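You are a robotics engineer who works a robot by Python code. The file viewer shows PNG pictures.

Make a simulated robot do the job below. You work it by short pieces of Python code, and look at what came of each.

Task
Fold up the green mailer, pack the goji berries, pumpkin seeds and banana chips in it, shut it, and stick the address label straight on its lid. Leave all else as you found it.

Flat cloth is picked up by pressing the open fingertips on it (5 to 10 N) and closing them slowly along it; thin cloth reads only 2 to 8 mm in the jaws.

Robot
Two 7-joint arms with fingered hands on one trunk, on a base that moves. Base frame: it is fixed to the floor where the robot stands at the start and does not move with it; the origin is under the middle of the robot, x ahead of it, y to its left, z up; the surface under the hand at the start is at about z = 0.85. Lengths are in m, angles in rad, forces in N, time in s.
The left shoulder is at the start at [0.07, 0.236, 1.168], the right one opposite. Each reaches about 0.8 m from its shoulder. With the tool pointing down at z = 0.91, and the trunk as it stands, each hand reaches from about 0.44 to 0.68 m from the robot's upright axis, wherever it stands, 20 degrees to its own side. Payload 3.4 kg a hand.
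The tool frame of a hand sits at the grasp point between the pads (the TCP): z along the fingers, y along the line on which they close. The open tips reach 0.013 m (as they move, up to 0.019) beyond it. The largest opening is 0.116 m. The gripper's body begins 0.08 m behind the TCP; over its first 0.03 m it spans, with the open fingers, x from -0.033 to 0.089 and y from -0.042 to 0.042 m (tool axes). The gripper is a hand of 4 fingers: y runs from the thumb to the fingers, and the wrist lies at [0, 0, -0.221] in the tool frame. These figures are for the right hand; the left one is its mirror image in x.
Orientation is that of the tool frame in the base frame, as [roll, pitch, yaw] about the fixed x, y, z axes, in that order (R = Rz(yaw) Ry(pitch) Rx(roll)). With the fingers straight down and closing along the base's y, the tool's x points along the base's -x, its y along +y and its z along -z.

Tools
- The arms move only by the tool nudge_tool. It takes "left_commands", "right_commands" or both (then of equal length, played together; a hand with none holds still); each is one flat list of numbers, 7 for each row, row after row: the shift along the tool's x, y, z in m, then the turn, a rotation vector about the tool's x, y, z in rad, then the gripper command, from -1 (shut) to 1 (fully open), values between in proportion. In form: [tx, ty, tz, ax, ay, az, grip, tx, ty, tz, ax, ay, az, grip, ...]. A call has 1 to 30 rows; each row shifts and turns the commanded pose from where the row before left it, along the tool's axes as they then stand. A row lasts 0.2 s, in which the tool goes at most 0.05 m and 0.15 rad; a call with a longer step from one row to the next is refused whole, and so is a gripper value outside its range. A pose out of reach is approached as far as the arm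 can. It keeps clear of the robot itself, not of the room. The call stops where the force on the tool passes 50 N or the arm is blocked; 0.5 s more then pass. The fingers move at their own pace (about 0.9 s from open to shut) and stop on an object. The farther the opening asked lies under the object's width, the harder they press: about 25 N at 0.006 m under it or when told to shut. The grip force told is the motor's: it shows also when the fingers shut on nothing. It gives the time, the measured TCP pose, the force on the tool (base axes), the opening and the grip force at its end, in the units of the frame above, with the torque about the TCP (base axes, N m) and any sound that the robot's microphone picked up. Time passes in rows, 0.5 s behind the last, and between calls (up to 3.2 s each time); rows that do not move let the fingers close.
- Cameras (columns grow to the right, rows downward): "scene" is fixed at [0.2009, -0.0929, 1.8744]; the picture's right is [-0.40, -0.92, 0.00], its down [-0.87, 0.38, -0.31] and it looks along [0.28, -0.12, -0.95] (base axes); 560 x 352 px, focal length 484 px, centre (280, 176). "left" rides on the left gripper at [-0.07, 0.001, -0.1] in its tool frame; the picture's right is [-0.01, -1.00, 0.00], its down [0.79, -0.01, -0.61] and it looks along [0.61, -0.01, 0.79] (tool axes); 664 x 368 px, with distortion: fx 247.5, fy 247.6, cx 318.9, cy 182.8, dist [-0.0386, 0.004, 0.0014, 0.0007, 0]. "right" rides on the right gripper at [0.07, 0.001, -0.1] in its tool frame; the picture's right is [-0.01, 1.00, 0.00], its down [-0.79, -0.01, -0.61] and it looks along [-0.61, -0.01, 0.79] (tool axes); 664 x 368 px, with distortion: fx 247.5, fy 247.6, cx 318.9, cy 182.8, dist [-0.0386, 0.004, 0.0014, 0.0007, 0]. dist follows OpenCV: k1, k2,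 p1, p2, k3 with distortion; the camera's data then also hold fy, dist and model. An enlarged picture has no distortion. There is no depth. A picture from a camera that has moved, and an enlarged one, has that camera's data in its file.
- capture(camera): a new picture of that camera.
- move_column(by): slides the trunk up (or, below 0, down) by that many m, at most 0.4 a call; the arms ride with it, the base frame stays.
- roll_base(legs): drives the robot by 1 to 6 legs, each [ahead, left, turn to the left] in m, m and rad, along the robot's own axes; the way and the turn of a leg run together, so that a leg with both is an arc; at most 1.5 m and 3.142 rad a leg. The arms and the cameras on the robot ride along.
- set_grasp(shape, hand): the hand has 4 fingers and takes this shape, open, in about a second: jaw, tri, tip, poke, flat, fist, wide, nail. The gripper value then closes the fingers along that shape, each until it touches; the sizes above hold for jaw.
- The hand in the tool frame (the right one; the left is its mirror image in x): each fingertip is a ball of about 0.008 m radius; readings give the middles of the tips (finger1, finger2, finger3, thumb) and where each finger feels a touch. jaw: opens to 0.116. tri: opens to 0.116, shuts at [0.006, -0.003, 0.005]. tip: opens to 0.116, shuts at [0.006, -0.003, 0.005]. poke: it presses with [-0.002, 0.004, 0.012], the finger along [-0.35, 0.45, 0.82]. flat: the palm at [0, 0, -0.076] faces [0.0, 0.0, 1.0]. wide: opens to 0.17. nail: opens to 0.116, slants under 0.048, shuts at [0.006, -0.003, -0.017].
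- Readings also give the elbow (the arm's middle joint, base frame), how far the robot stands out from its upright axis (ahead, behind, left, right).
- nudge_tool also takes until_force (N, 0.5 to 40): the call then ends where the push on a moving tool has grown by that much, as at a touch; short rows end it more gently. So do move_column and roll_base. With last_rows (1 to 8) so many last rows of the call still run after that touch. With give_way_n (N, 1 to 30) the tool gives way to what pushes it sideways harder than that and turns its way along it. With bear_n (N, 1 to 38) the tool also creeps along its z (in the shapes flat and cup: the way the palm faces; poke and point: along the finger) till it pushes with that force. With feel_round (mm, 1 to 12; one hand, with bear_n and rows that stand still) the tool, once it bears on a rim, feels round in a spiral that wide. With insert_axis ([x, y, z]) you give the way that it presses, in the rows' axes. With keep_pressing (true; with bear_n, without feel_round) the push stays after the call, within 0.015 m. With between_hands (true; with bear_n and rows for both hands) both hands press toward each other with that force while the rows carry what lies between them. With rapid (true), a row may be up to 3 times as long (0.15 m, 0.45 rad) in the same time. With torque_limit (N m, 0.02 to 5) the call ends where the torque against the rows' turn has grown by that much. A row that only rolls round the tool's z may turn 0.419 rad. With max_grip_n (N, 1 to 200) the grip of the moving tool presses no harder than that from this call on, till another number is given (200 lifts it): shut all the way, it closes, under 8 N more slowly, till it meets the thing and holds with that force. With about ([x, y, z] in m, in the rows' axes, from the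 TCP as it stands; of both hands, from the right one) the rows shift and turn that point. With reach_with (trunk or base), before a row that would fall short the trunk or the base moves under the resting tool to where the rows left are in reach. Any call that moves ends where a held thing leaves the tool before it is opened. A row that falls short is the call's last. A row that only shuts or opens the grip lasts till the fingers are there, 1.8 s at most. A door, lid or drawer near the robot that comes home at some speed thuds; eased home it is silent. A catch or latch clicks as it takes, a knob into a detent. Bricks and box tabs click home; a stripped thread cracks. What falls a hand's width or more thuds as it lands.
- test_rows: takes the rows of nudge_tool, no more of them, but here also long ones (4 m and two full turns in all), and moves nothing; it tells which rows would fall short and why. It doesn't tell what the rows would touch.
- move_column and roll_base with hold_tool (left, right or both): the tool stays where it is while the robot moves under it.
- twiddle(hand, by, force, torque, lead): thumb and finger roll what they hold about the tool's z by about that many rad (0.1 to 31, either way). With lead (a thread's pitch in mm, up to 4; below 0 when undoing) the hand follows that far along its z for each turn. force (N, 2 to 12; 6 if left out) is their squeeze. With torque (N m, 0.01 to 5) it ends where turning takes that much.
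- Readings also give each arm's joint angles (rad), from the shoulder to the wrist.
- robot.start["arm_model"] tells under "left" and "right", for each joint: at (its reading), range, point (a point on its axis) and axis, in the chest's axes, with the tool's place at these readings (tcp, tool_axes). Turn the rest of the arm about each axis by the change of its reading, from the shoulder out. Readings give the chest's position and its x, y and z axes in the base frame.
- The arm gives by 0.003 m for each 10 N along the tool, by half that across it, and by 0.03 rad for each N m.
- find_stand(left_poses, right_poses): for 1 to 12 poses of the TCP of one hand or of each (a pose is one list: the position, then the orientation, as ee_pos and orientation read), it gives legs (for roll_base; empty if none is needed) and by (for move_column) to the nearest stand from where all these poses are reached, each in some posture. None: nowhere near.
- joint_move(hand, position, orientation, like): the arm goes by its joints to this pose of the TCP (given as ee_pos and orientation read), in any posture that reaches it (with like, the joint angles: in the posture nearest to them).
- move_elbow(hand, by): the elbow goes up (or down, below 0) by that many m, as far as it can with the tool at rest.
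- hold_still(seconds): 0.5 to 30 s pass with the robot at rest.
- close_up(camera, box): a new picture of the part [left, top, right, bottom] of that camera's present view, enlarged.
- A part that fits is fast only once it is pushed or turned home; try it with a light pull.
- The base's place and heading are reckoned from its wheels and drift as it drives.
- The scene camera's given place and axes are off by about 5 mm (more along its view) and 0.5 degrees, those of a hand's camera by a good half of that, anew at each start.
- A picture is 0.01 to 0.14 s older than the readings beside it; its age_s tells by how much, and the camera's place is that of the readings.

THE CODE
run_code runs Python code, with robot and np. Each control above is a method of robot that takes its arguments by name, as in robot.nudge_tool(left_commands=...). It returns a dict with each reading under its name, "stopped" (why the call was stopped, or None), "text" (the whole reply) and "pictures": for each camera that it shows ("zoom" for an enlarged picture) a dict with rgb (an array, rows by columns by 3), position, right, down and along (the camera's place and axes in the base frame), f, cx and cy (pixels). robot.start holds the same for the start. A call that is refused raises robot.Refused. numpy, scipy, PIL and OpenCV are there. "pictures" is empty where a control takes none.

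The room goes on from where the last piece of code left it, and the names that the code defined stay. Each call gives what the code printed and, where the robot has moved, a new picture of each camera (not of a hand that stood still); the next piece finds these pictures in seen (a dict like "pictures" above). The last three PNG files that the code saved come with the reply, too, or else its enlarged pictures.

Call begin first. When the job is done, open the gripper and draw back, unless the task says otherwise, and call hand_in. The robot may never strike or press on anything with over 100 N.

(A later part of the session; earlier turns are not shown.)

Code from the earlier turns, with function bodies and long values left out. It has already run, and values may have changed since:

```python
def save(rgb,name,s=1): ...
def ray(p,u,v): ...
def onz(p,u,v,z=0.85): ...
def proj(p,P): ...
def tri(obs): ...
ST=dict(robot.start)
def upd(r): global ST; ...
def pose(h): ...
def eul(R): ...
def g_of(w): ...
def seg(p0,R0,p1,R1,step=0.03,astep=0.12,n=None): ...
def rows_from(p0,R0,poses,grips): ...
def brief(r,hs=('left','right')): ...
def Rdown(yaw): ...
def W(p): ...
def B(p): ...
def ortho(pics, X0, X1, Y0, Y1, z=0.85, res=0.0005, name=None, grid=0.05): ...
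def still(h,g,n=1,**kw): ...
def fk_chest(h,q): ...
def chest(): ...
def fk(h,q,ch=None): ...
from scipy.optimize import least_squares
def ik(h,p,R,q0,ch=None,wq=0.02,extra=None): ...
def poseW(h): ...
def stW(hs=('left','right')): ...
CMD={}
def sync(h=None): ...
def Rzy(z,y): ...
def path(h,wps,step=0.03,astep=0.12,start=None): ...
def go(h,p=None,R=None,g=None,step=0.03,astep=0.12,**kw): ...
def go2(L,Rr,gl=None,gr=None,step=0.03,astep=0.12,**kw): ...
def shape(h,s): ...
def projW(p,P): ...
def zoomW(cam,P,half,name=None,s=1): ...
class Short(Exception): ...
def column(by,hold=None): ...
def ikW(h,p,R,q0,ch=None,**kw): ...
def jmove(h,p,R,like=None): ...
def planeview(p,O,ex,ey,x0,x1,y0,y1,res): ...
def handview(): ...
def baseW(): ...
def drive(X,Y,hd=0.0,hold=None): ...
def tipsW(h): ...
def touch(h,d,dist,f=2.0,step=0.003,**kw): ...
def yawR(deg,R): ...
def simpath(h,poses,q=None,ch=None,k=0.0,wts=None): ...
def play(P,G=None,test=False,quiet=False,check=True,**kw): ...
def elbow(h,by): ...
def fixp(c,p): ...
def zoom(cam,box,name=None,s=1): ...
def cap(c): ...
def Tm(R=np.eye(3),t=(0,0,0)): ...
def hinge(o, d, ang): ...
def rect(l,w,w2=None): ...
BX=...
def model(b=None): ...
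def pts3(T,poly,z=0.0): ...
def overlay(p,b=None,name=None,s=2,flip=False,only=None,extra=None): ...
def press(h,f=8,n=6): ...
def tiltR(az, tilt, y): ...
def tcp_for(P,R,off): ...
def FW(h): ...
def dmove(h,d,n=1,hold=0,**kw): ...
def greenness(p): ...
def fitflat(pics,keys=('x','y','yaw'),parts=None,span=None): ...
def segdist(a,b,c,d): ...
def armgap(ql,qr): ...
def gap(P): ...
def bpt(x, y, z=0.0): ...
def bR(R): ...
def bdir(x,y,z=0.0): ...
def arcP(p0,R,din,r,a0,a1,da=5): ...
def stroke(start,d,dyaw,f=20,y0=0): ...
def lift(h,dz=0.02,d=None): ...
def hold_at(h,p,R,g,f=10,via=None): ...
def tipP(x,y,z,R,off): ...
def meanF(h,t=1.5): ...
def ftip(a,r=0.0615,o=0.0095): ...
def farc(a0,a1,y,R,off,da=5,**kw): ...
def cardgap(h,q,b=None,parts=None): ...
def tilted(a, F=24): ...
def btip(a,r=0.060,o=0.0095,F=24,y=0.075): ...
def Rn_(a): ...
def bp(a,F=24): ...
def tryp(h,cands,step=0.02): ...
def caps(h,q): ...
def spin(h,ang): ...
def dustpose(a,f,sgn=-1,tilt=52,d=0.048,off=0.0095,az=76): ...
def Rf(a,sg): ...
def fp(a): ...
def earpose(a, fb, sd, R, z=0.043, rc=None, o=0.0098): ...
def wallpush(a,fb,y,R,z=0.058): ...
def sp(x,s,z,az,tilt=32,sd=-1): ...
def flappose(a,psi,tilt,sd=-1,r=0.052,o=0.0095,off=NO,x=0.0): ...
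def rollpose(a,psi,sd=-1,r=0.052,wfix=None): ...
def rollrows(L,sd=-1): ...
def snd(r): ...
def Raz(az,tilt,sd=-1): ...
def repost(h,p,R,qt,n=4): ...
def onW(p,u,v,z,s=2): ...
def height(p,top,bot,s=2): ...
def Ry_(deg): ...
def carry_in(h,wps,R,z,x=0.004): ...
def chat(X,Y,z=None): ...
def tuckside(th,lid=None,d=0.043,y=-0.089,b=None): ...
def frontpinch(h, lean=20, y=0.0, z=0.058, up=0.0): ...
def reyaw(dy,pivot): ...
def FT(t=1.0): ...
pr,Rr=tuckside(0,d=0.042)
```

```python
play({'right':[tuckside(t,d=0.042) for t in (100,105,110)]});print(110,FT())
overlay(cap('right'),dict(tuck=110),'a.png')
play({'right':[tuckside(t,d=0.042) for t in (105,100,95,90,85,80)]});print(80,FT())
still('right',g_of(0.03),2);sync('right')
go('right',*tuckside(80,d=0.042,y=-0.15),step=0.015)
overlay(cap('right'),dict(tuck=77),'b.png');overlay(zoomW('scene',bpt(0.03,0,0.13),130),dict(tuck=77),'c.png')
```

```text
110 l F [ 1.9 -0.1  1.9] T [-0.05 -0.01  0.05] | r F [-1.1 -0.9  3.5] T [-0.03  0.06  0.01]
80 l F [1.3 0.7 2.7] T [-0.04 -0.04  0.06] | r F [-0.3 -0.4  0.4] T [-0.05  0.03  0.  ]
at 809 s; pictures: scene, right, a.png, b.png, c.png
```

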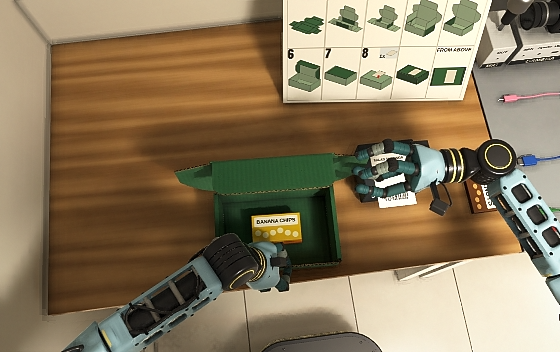

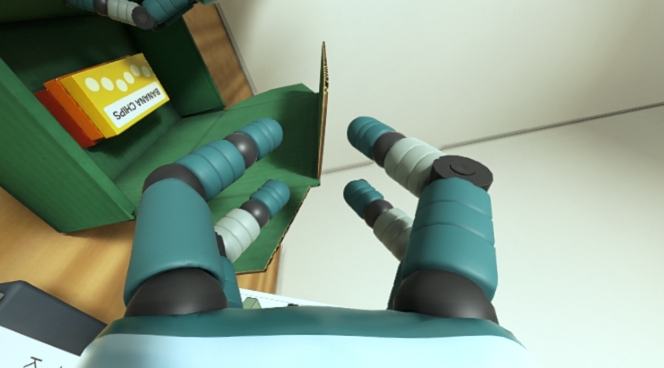

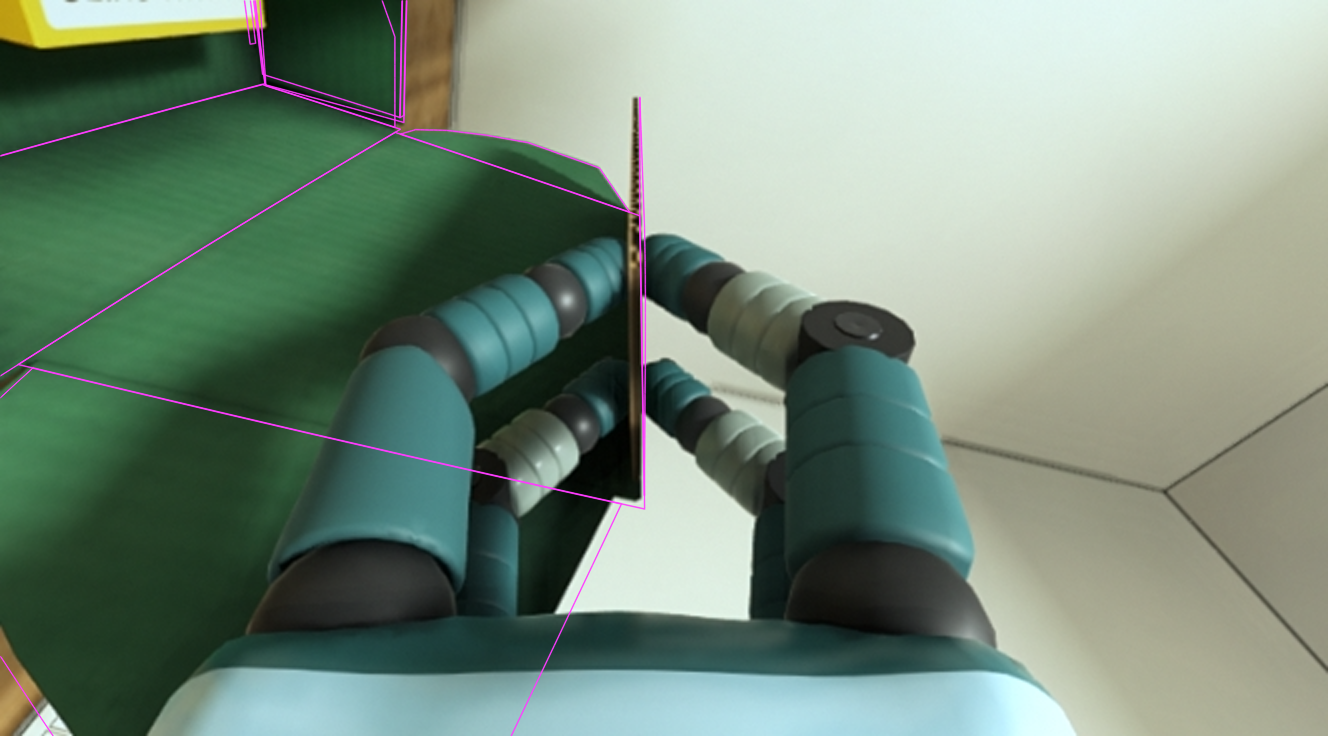

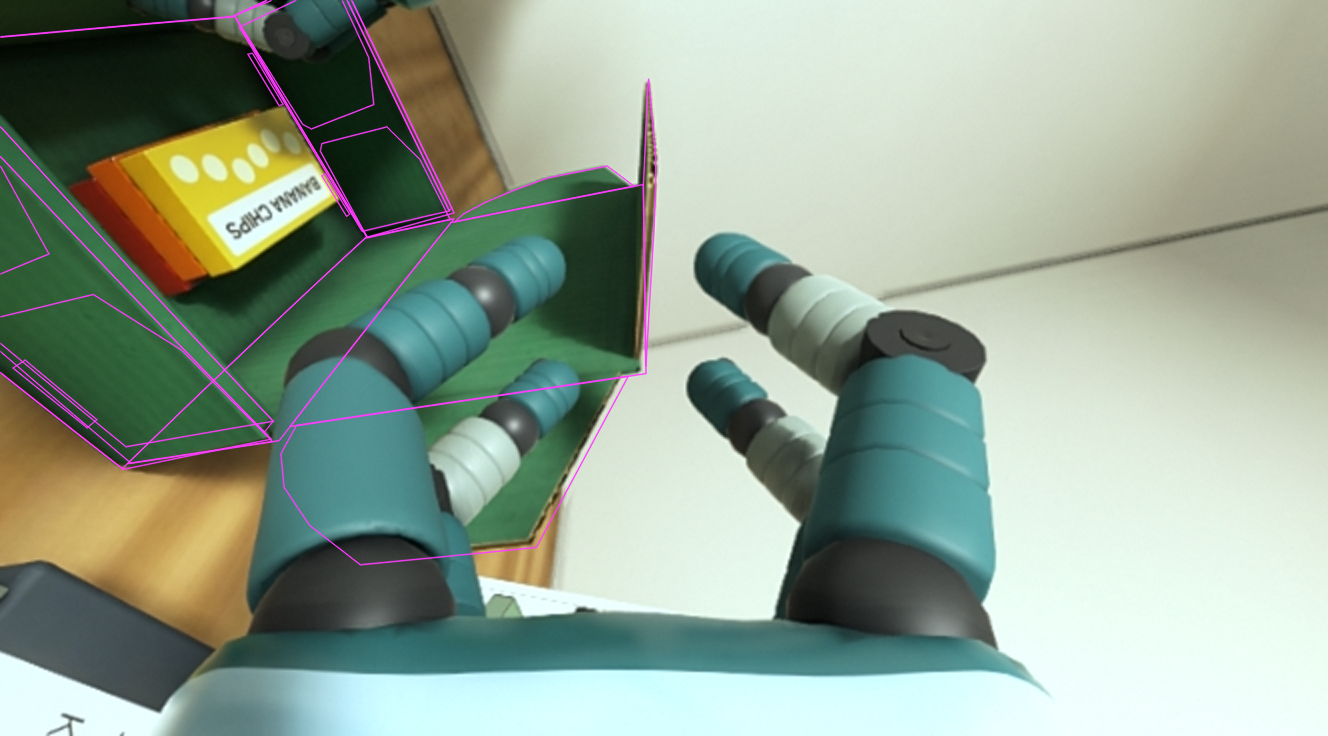

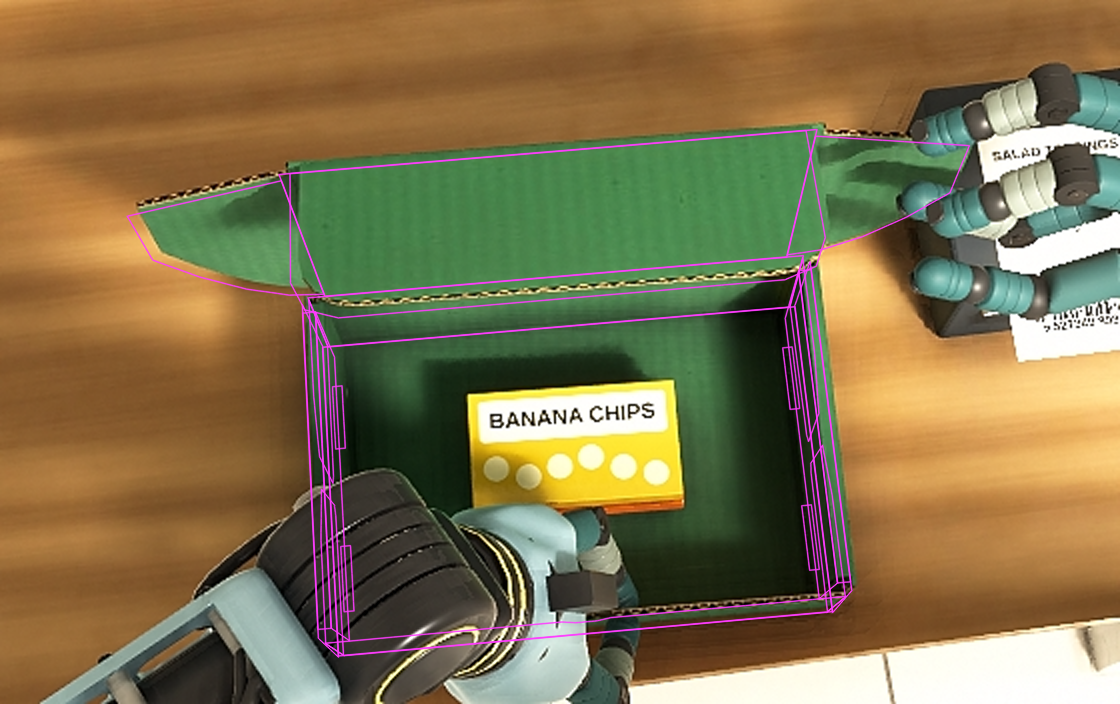

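```python
go('right',*tuckside(77,d=0.042,y=-0.089),step=0.015)
still('right',-1,3);print(FT())
def Mtuck(th):
    r=upd(robot.hold_still(seconds=1.5));F=W(r['right_mean force']) if 'right_mean force' in r else W(r['right_wrist_force']);T=W(r['right_torque'])
    Tk=model(dict(tuck=th))['tuck'][0];rr=poseW('right')[0]-Tk[:3,3]
    return round(float((T+np.cross(rr,F))@Tk[:3,1]),3),np.round(F,1)
for ts in ((72,67,62),(57,52,47),(42,37)):
    play({'right':[tuckside(t,d=0.042) for t in ts]});print(ts[-1],Mtuck(ts[-1]))
play({'right':[tuckside(t,d=0.042) for t in (42,47,52,57,62,66)]});print(66,Mtuck(66))
still('right',g_of(0.03),2);sync('right')
go('right',*tuckside(68,d=0.042,y=-0.15),step=0.015)
overlay(cap('right'),dict(tuck=68),'b.png')
```

```text
l F [ 1.2 -2.   0.9] T [-0.02 -0.05  0.04] | r F [ 0.1  2.5 -1.5] T [-0.01  0.06 -0.05]
62 (0.002, array([-0. ,  1.7, -1.5]))
47 (-0.097, array([ 0.7,  0.1, -1. ]))
37 (-0.047, array([ 0.8, -0.6, -0.5]))
66 (0.041, array([-0.2,  1.7, -1.4]))
at 830 s; pictures: scene, right, b.png
```

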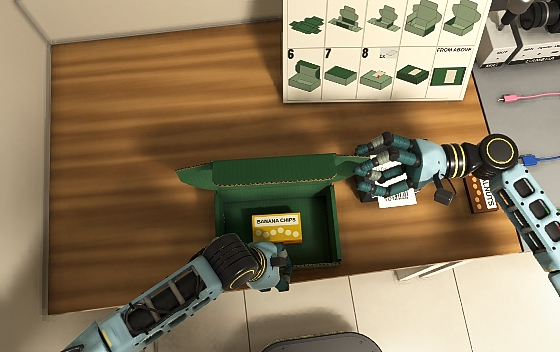

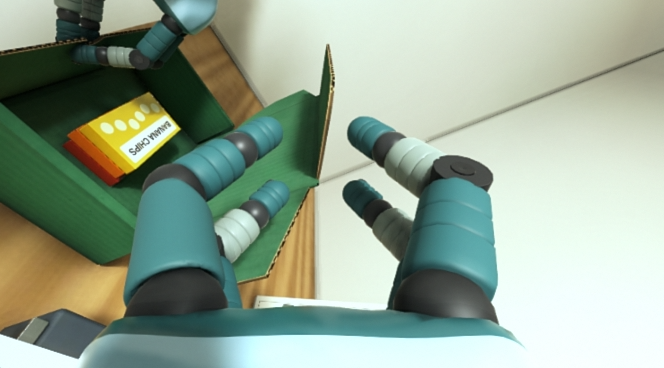

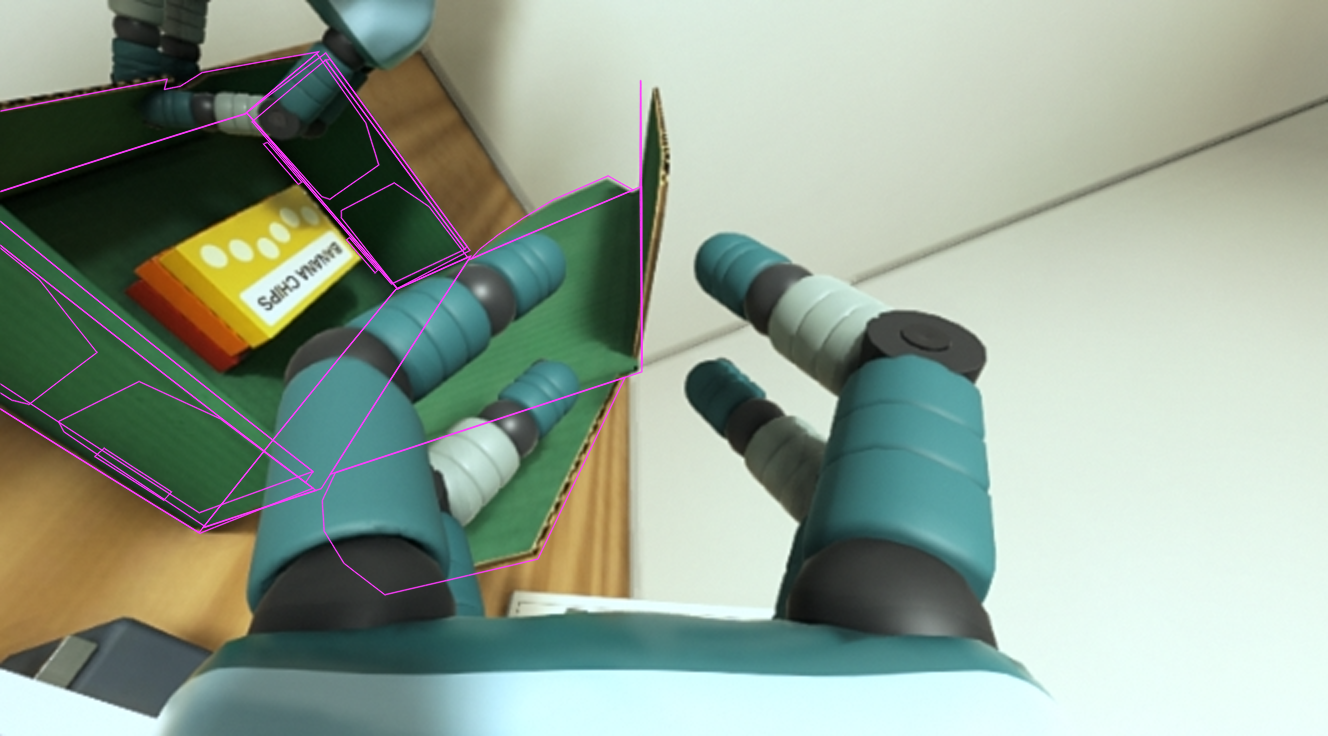

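```python
BX['tuck']=62
WO=0.035
def dustpush(h,th,d=0.052,s=0.06,off=0.0085,tilt=35,az=0,lid=None):
    sg=1 if h=='left' else -1;n='dL' if h=='left' else 'dR'
    b={n:th}
    if lid is not None: b['lid']=lid
    T=model(b)[n][0];P=(T@np.array([d,-sg*s,-off,1]))[:3]
    a=np.radians(-sg*(90-az)+BX['yaw']);t=np.radians(tilt)
    z=np.array([np.cos(a)*np.cos(t),np.sin(a)*np.cos(t),-np.sin(t)])
    R=Rzy(z,[1,0,0] if abs(np.cos(a))<1e-9 else np.array([-np.sin(a),np.cos(a),0])*np.sign(-np.sin(a)))
    xs=np.sign(R[2,0])
    return (tcp_for(P,R,[0.019*xs,WO/2+0.008,0.005]),R)
p0,R0=dustpush('right',0,off=0.018);print(p0,R0.round(2))
pa=p0+np.array([0,-0.05,0.03])
P=path('right',[(CMD['right'][0]+np.array([0,-0.05,0.01]),None),(pa+np.array([0,-0.01,0.05]),R0),(pa,R0),(p0,R0)],0.02)
P2=[dustpush('right',t) for t in range(0,116,5)]
o=simpath('right',P+P2,k=0.1)
for i in list(range(0,len(o),6))+[len(o)-1]: print(i,np.round(o[i][0],2),np.round(o[i][1][3],3),np.round(o[i][1][5],3),np.round((P+P2)[i][0],3))
print('gap',gap({'right':P+P2}))
if play({'right':P+P2},test=True):
    play({'right':P},{'right':g_of(WO)});stW(['right']);print(tipsW('right'))
    overlay(cap('right'),None,'a.png');overlay(zoomW('scene',bpt(0.03,-0.1,0.13),100),None,'c.png')
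```

```text
[ 0.4835 -0.2402  0.9747] [[ 0.03  1.    0.04]
 [ 0.57 -0.05  0.82]
 [ 0.82  0.   -0.57]]
0 [ 0.44  0.64 -0.52  1.46  2.31 -1.19 -1.11] [ 0.156 -0.536  1.116] [ 0.449 -0.455  1.099] [ 0.46  -0.234  1.099]
6 [ 0.47  0.83 -0.57  1.55  2.25 -1.1  -0.61] [ 0.147 -0.577  1.149] [ 0.44  -0.493  1.135] [ 0.468 -0.279  1.087]
12 [ 0.73  0.88 -0.8   1.51  2.02 -1.17  0.18] [ 0.178 -0.583  1.184] [ 0.466 -0.484  1.177] [ 0.481 -0.297  1.059]
18 [ 0.71  0.72 -0.89  1.37  1.9  -1.11  0.22] [ 0.194 -0.548  1.156] [ 0.475 -0.438  1.112] [ 0.484 -0.257  0.985]
24 [ 0.63  0.75 -0.88  1.5   1.85 -1.04  0.28] [ 0.178 -0.555  1.149] [ 0.447 -0.42   1.103] [ 0.456 -0.239  0.976]
30 [ 0.57  0.79 -0.88  1.63  1.81 -0.98  0.35] [ 0.165 -0.564  1.147] [ 0.423 -0.407  1.105] [ 0.432 -0.226  0.978]
36 [ 0.56  0.78 -0.91  1.7   1.75 -0.94  0.43] [ 0.164 -0.561  1.143] [ 0.409 -0.384  1.106] [ 0.418 -0.202  0.979]
42 [ 0.58  0.72 -0.94  1.7   1.68 -0.91  0.5 ] [ 0.173 -0.547  1.136] [ 0.408 -0.356  1.106] [ 0.417 -0.175  0.979]
43 [ 0.59  0.7  -0.94  1.69  1.67 -0.91  0.51] [ 0.175 -0.544  1.135] [ 0.41  -0.352  1.106] [ 0.418 -0.171  0.979]
gap 0.099
test: every row is in reach
  right p [ 0.4829 -0.2378  0.9754] y [ 1.   -0.04 -0.  ] z [ 0.03  0.82 -0.57] F [ 0.1 -0.4 -1.1] op 0.0338 elb [ 0.203 -0.543  1.159] q [ 0.76  0.71 -1.    1.36  1.95 -1.04  0.21]
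[[ 0.5086 -0.2256  0.9891]
 [ 0.5086 -0.2452  0.9567]
 [ 0.4579 -0.2439  0.9571]
 [ 0.4589 -0.2221  0.9885]]
at 834 s; pictures: scene, right, a.png, c.png
```

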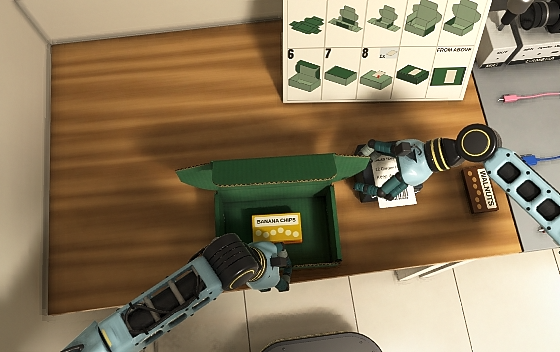

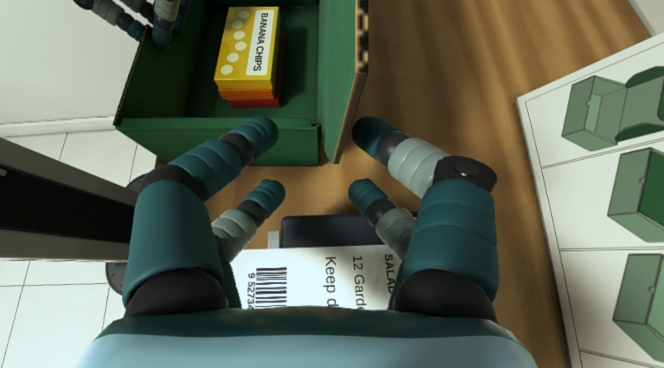

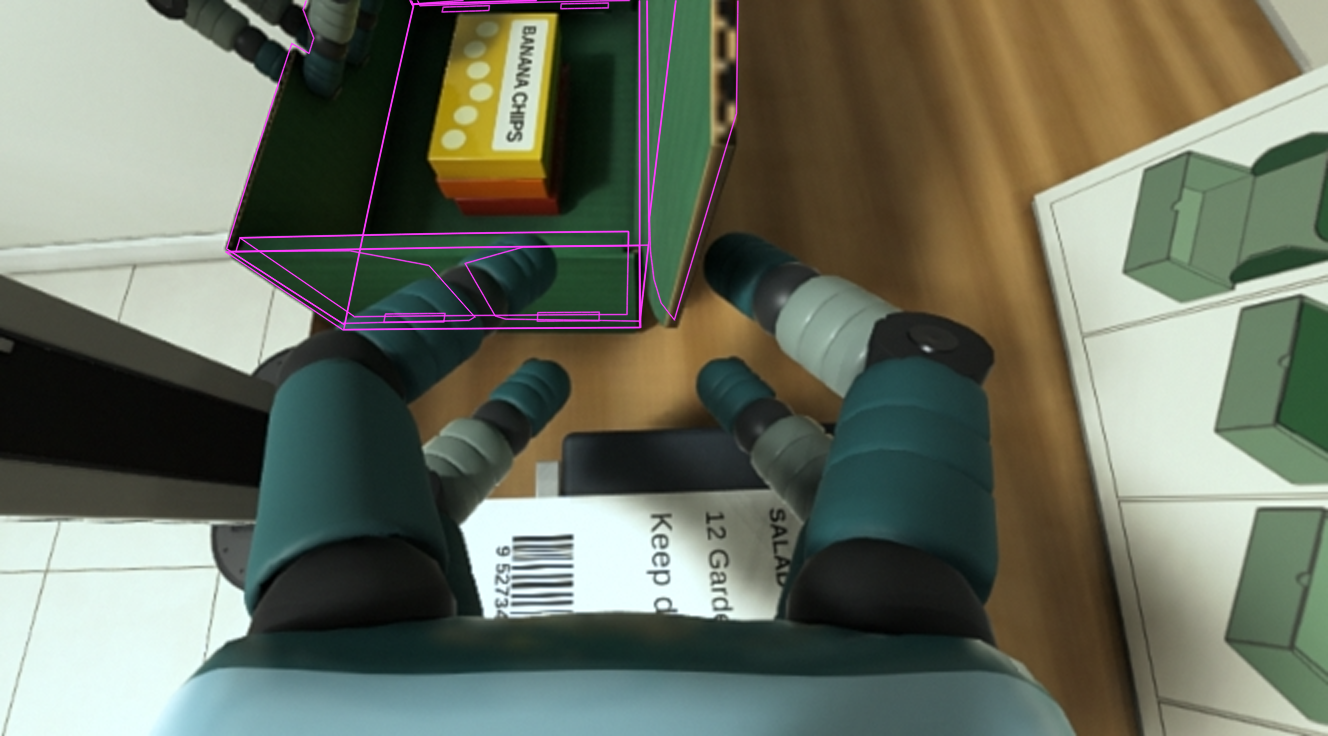

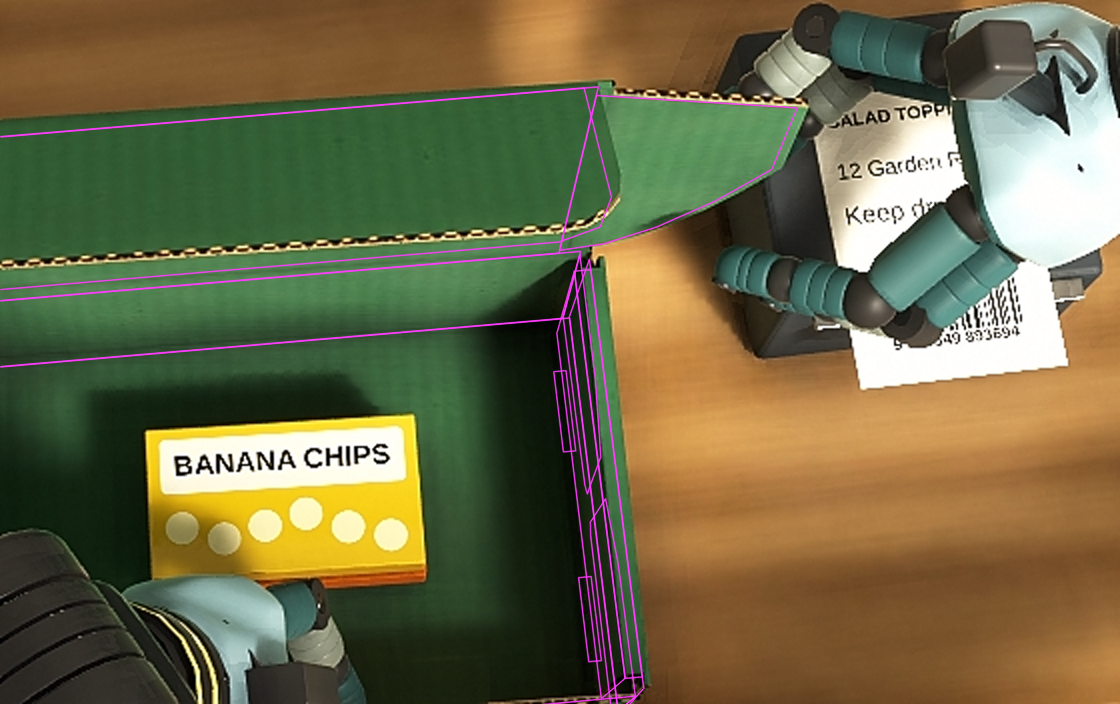

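```python
dmove('left',[0,0,-0.002],1);print(FT())
play({'right':[dustpush('right',t) for t in range(0,21,5)]});print(20,FT())
play({'right':[dustpush('right',t) for t in range(25,46,5)]});print(45,FT())
overlay(cap('right'),dict(dR=45),'a.png');overlay(cap('left'),dict(dR=45),'b.png');overlay(zoomW('scene',bpt(0.03,-0.05,0.13),120),dict(dR=45),'c.png')
```

```text
l F [-0.2  0.   5.8] T [-0.01 -0.03  0.01] | r F [-0.3  0.2 -0.6] T [ 0.03 -0.04 -0.01]
20 l F [-1.7  0.2  6.6] T [-0.05 -0.02 -0.01] | r F [ 2.  -0.6  0.1] T [ 0.01  0.01 -0.02]
45 l F [-1.2  0.9  6.8] T [-0.03 -0.09 -0.06] | r F [ 2.8 -2.9 -0.9] T [ 0.02  0.04 -0.08]
at 841 s; pictures: scene, right, a.png, b.png, c.png
```

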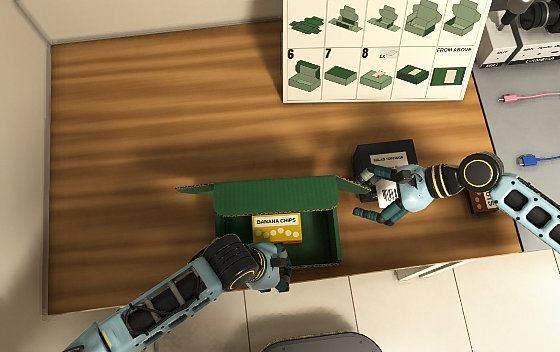

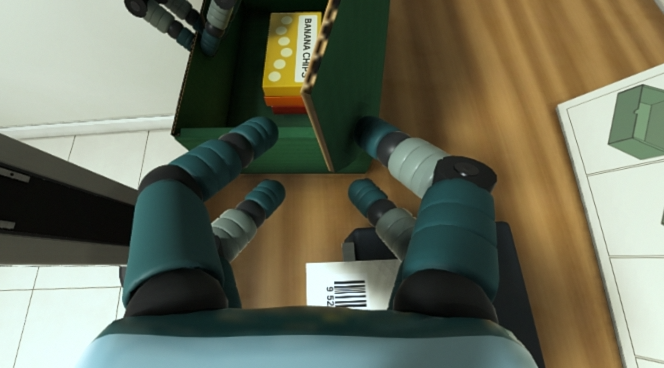

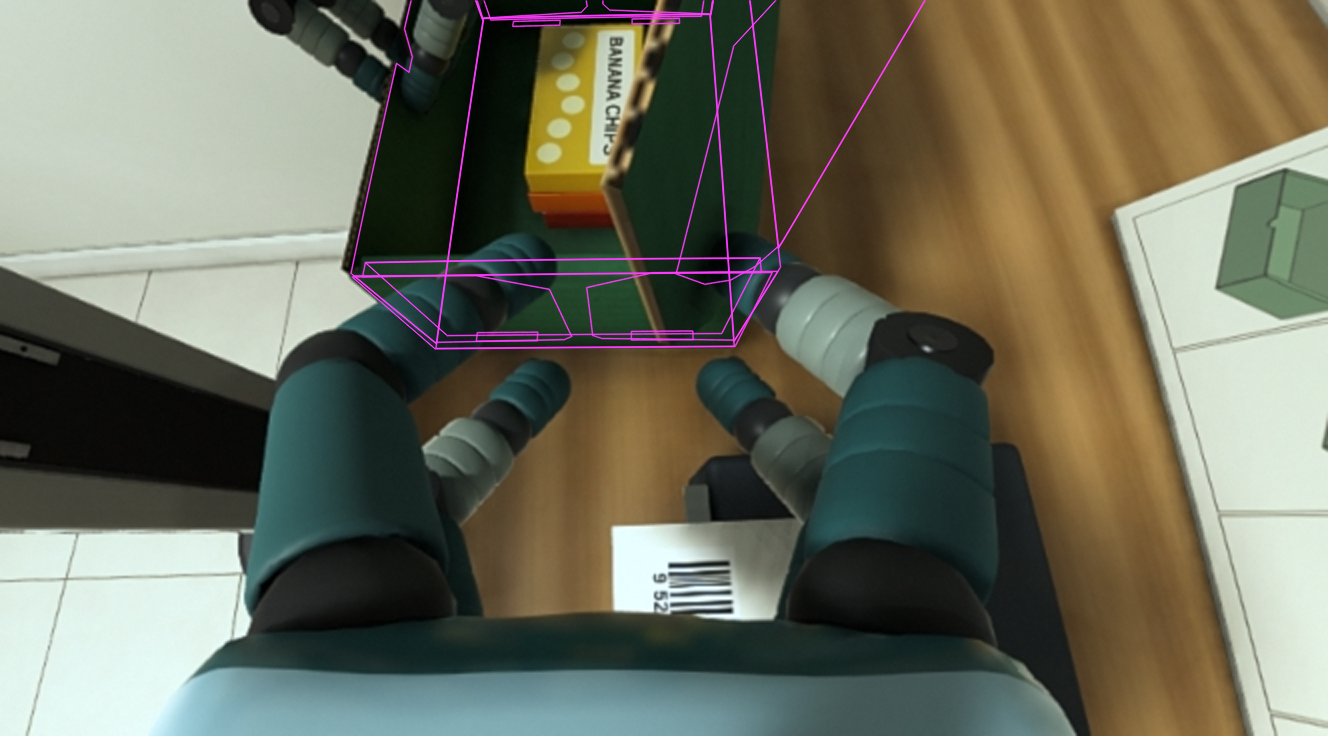

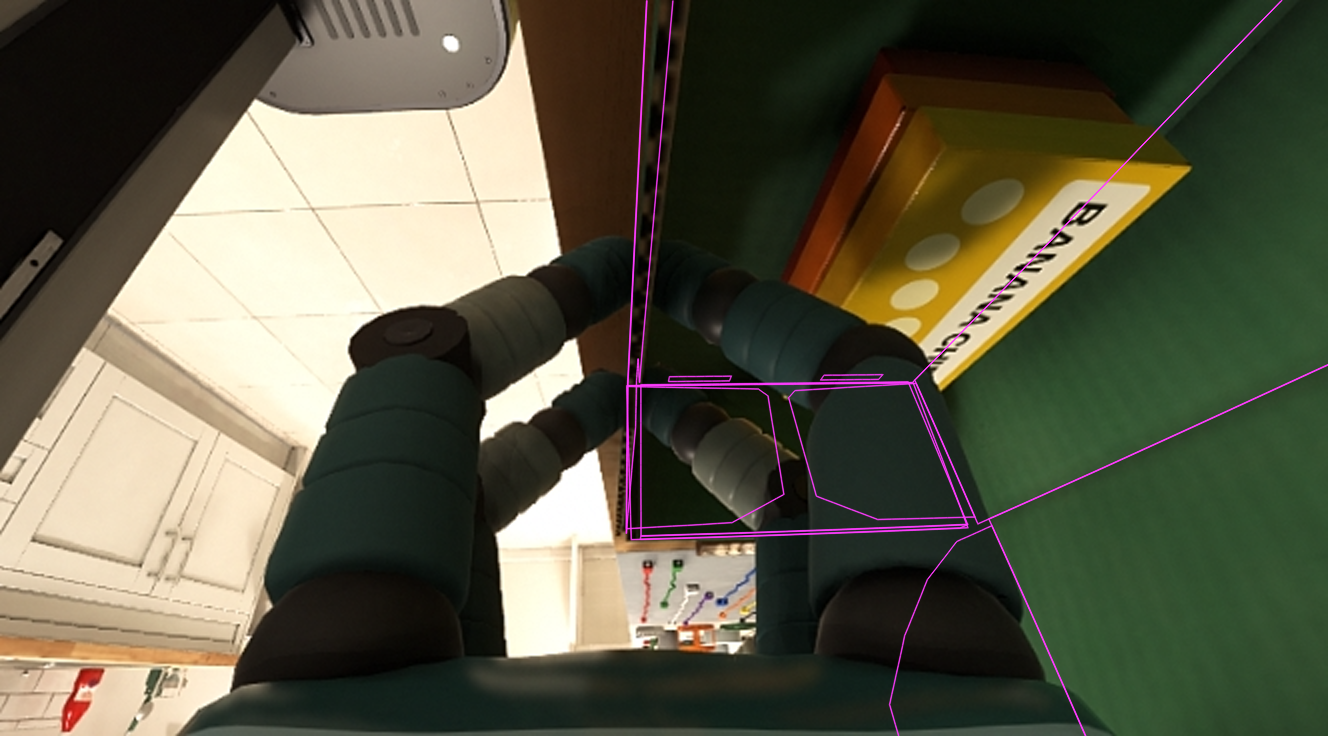

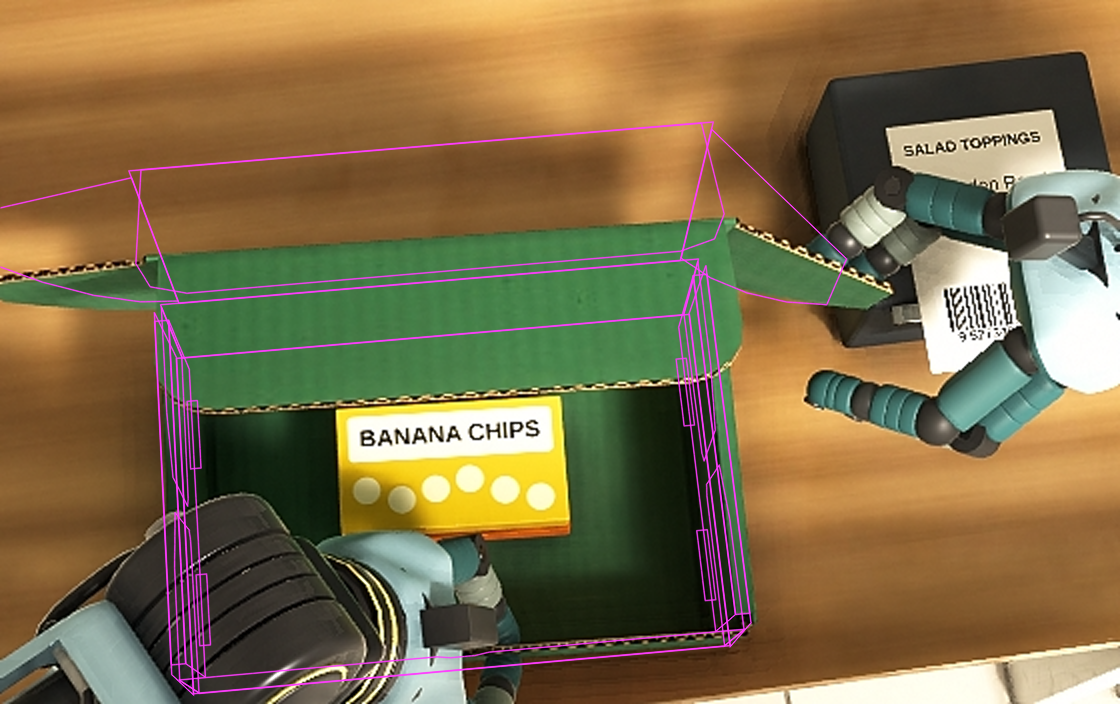

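```python
def fitang(obs,keys,b0=None):
    # obs: (pic, panel, (u,v) local, px, py, scale)
    b0={**BX,**(b0 or {})}
    def res(x):
        M=model({**b0,**dict(zip(keys,x))});o=[]
        for p,n,loc,px,py,s in obs:
            P=(M[n][0]@np.array([loc[0],loc[1],loc[2] if len(loc)>2 else 0.0015,1]))[:3]
            o+=list(projW(p,P)[0]*s-np.array([px,py]))
        return o
    r=least_squares(res,[b0[k] for k in keys]);print({k:round(float(v),4) for k,v in zip(keys,r.x)},np.round(r.fun,0));return dict(zip(keys,r.x.tolist()))
ps=zoomW('scene',bpt(0.03,-0.05,0.13),120);pr_=cap('right')
f1=fitang([(ps,'lid',(0.1497,-0.11),737,222,2),(ps,'dR',(0.068,0.119),889,291,2),(pr_,'dR',(0.068,0.119),612,183,2),(pr_,'dR',(0.068,0.066),660,335,2)],['lid','dR'])
overlay(pr_,f1,'a.png');overlay(ps,f1,'c.png');zoom('right',[280,60,440,200],'b.png',1)
```

```text
{'lid': 13.2595, 'dR': 29.0027} [-13.  -5. -15.   8.  -1.   3.   7.   2.]
at 841 s; pictures: a.png, c.png, b.png
```

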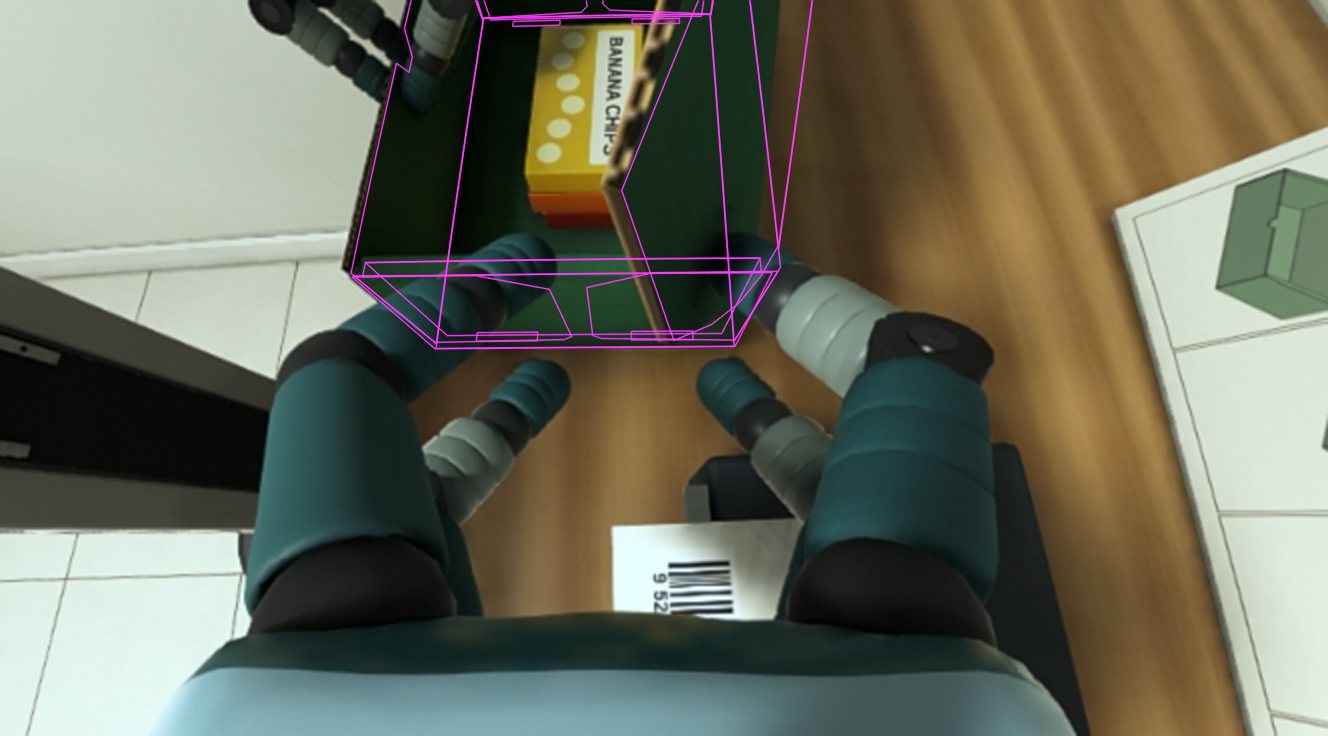

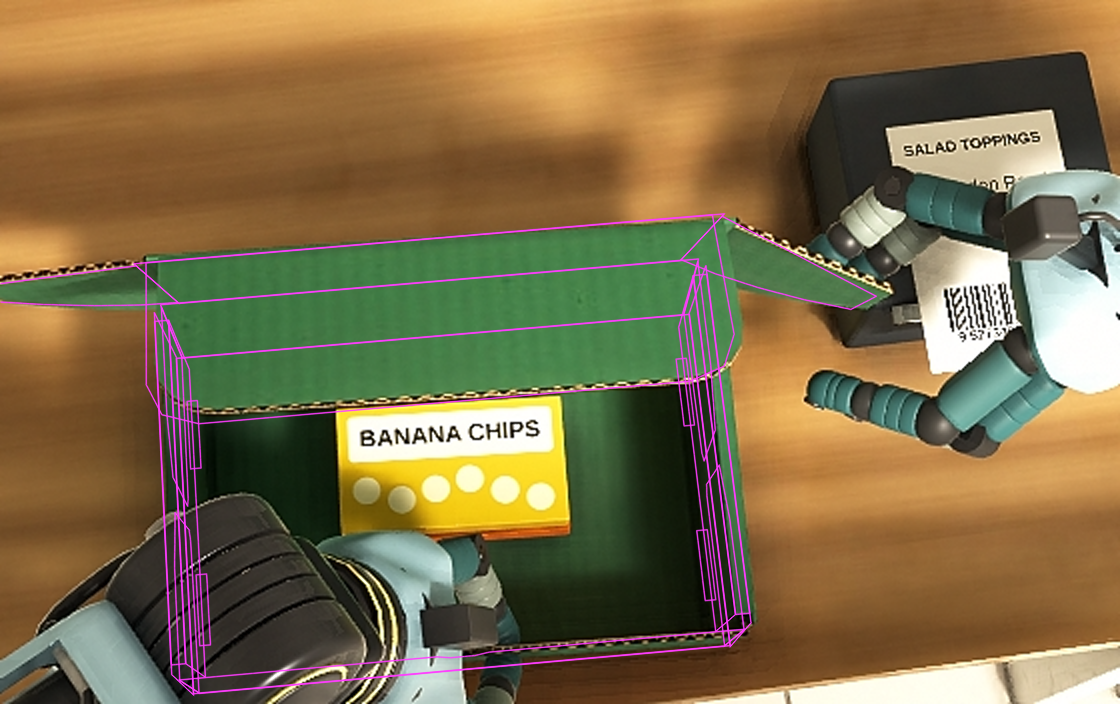

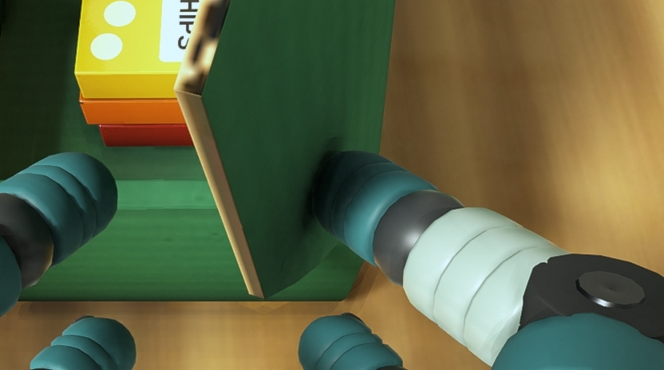

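```python
play({'right':[dustpush('right',t,d=0.053,s=0.058) for t in range(50,66,5)]});print(65,FT())
overlay(zoomW('scene',bpt(0.03,-0.05,0.13),120),dict(dR=55,lid=13),'b.png')
play({'right':[dustpush('right',t,d=0.053,s=0.058) for t in range(70,81,5)]});print(80,FT())
overlay(cap('right'),dict(dR=78,lid=10),'a.png');overlay(zoomW('scene',bpt(0.03,-0.05,0.13),120),dict(dR=78,lid=10),'c.png')
```

```text
65 l F [-0.3  1.7  7.3] T [-0.03 -0.09  0.  ] | r F [ 2.  -2.9  0.3] T [ 0.05 -0.01 -0.14]
80 l F [-1.8  1.6  7.1] T [-0.03 -0.03 -0.02] | r F [ 1.8 -3.2 -0.1] T [ 0.01  0.07 -0.13]
at 845 s; pictures: scene, right, b.png, a.png, c.png
```

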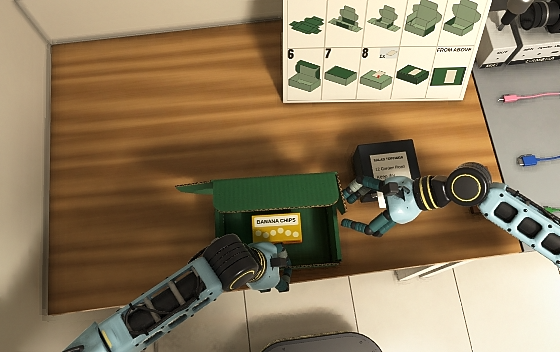

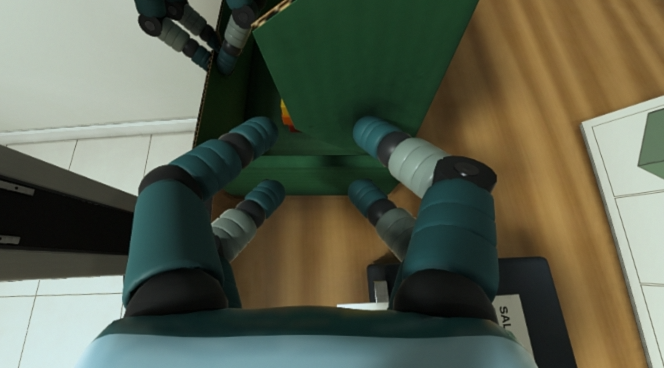

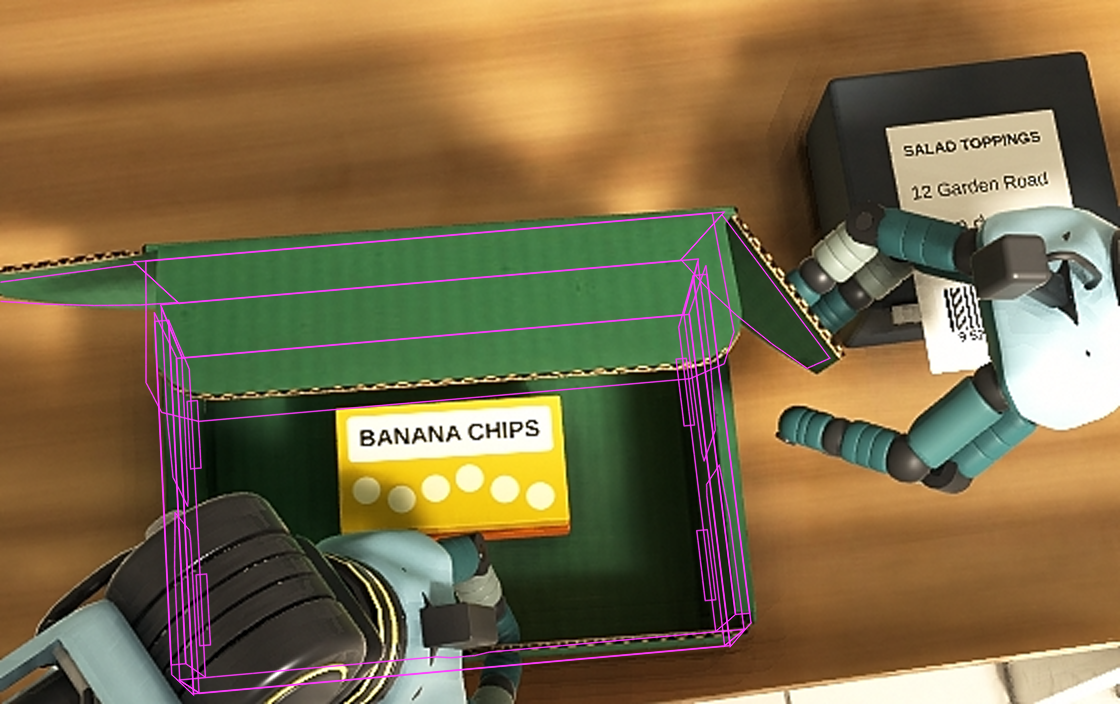

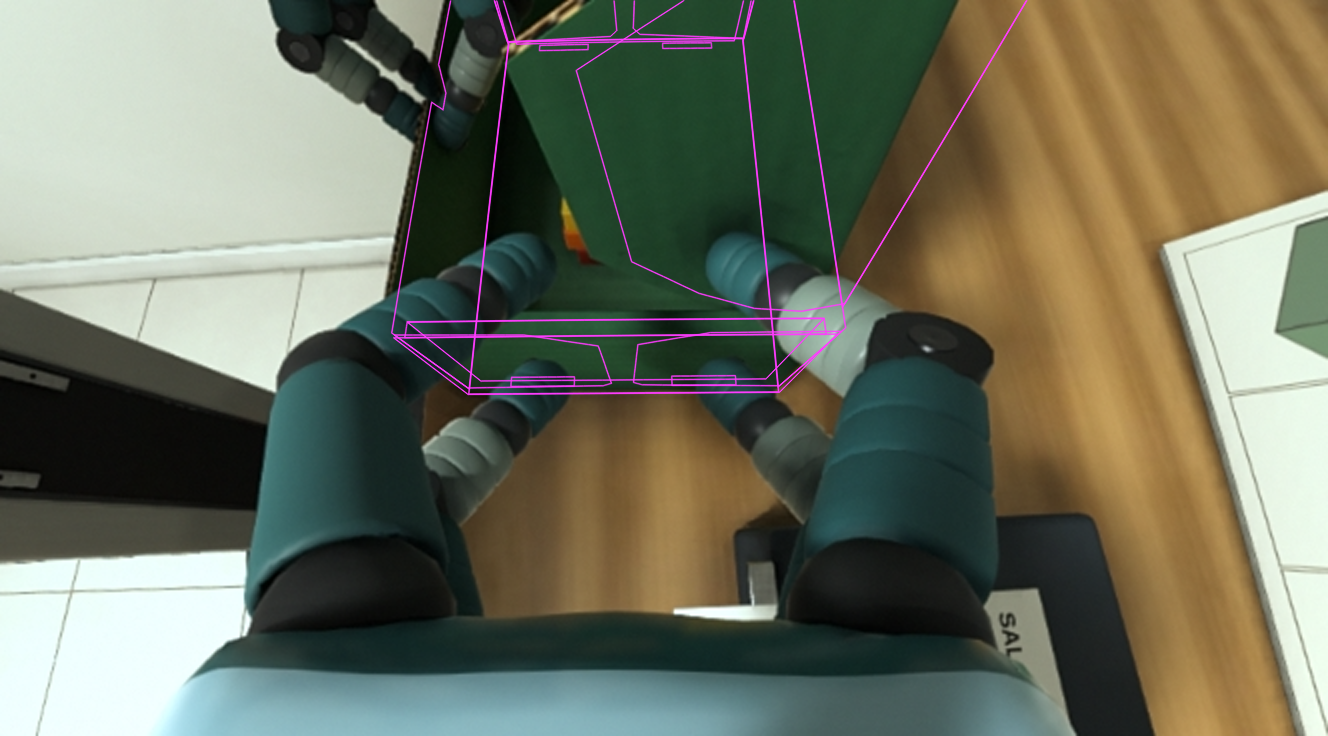

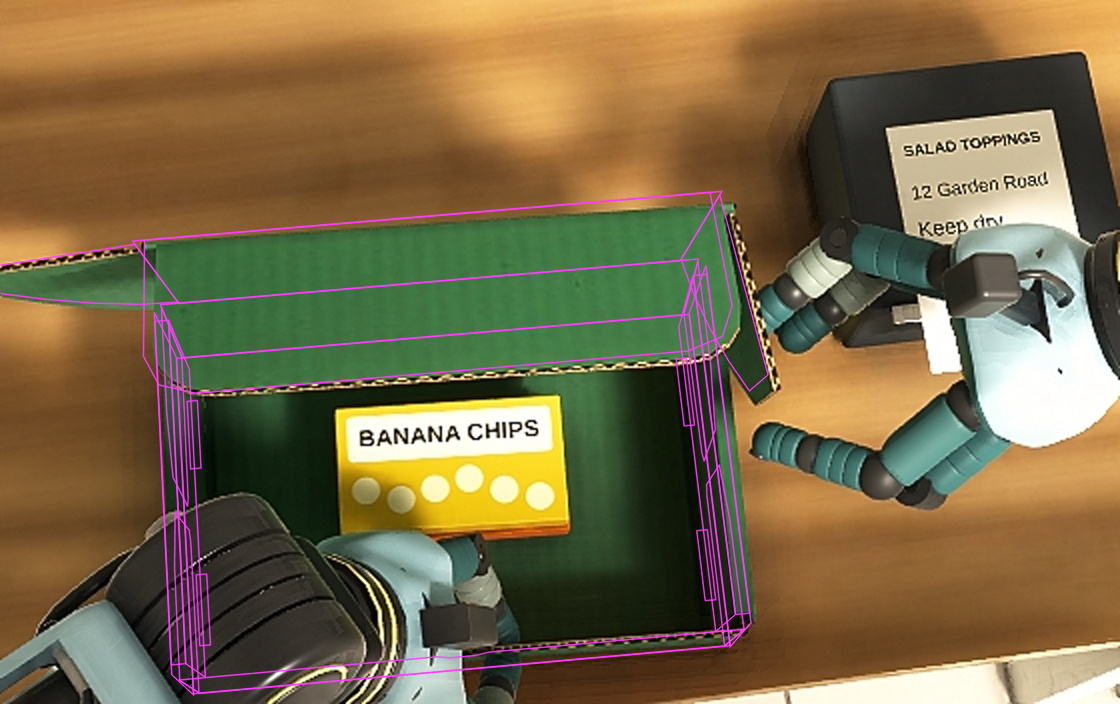

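```python
BX['Bk']=89
play({'right':[dustpush('right',t,d=0.041+0.0002*(t-85),s=0.06,lid=9-0.15*(t-85)) for t in range(85,116,5)]});print(115,FT())
overlay(cap('right'),dict(dR=115,lid=4.5),'a.png');overlay(zoomW('scene',bpt(0.03,-0.05,0.13),120),dict(dR=115,lid=4.5),'b.png')
play({'right':[dustpush('right',t,d=0.047,s=0.06,lid=4) for t in range(110,59,-10)]});print(FT())
ps=zoomW('scene',bpt(0.03,-0.05,0.13),120);overlay(ps,dict(dR=81,lid=3),'c.png')
```

```text
115 l F [1.7 0.5 6.5] T [-0.05 -0.02 -0.03] | r F [-1.1 -1.4  0.1] T [ 0.01 -0.03 -0.01]
l F [1.5 1.  7. ] T [-0.02 -0.07  0.02] | r F [-0.5  0.8 -0.1] T [0.01 0.03 0.03]
at 851 s; pictures: scene, right, a.png, b.png, c.png
```

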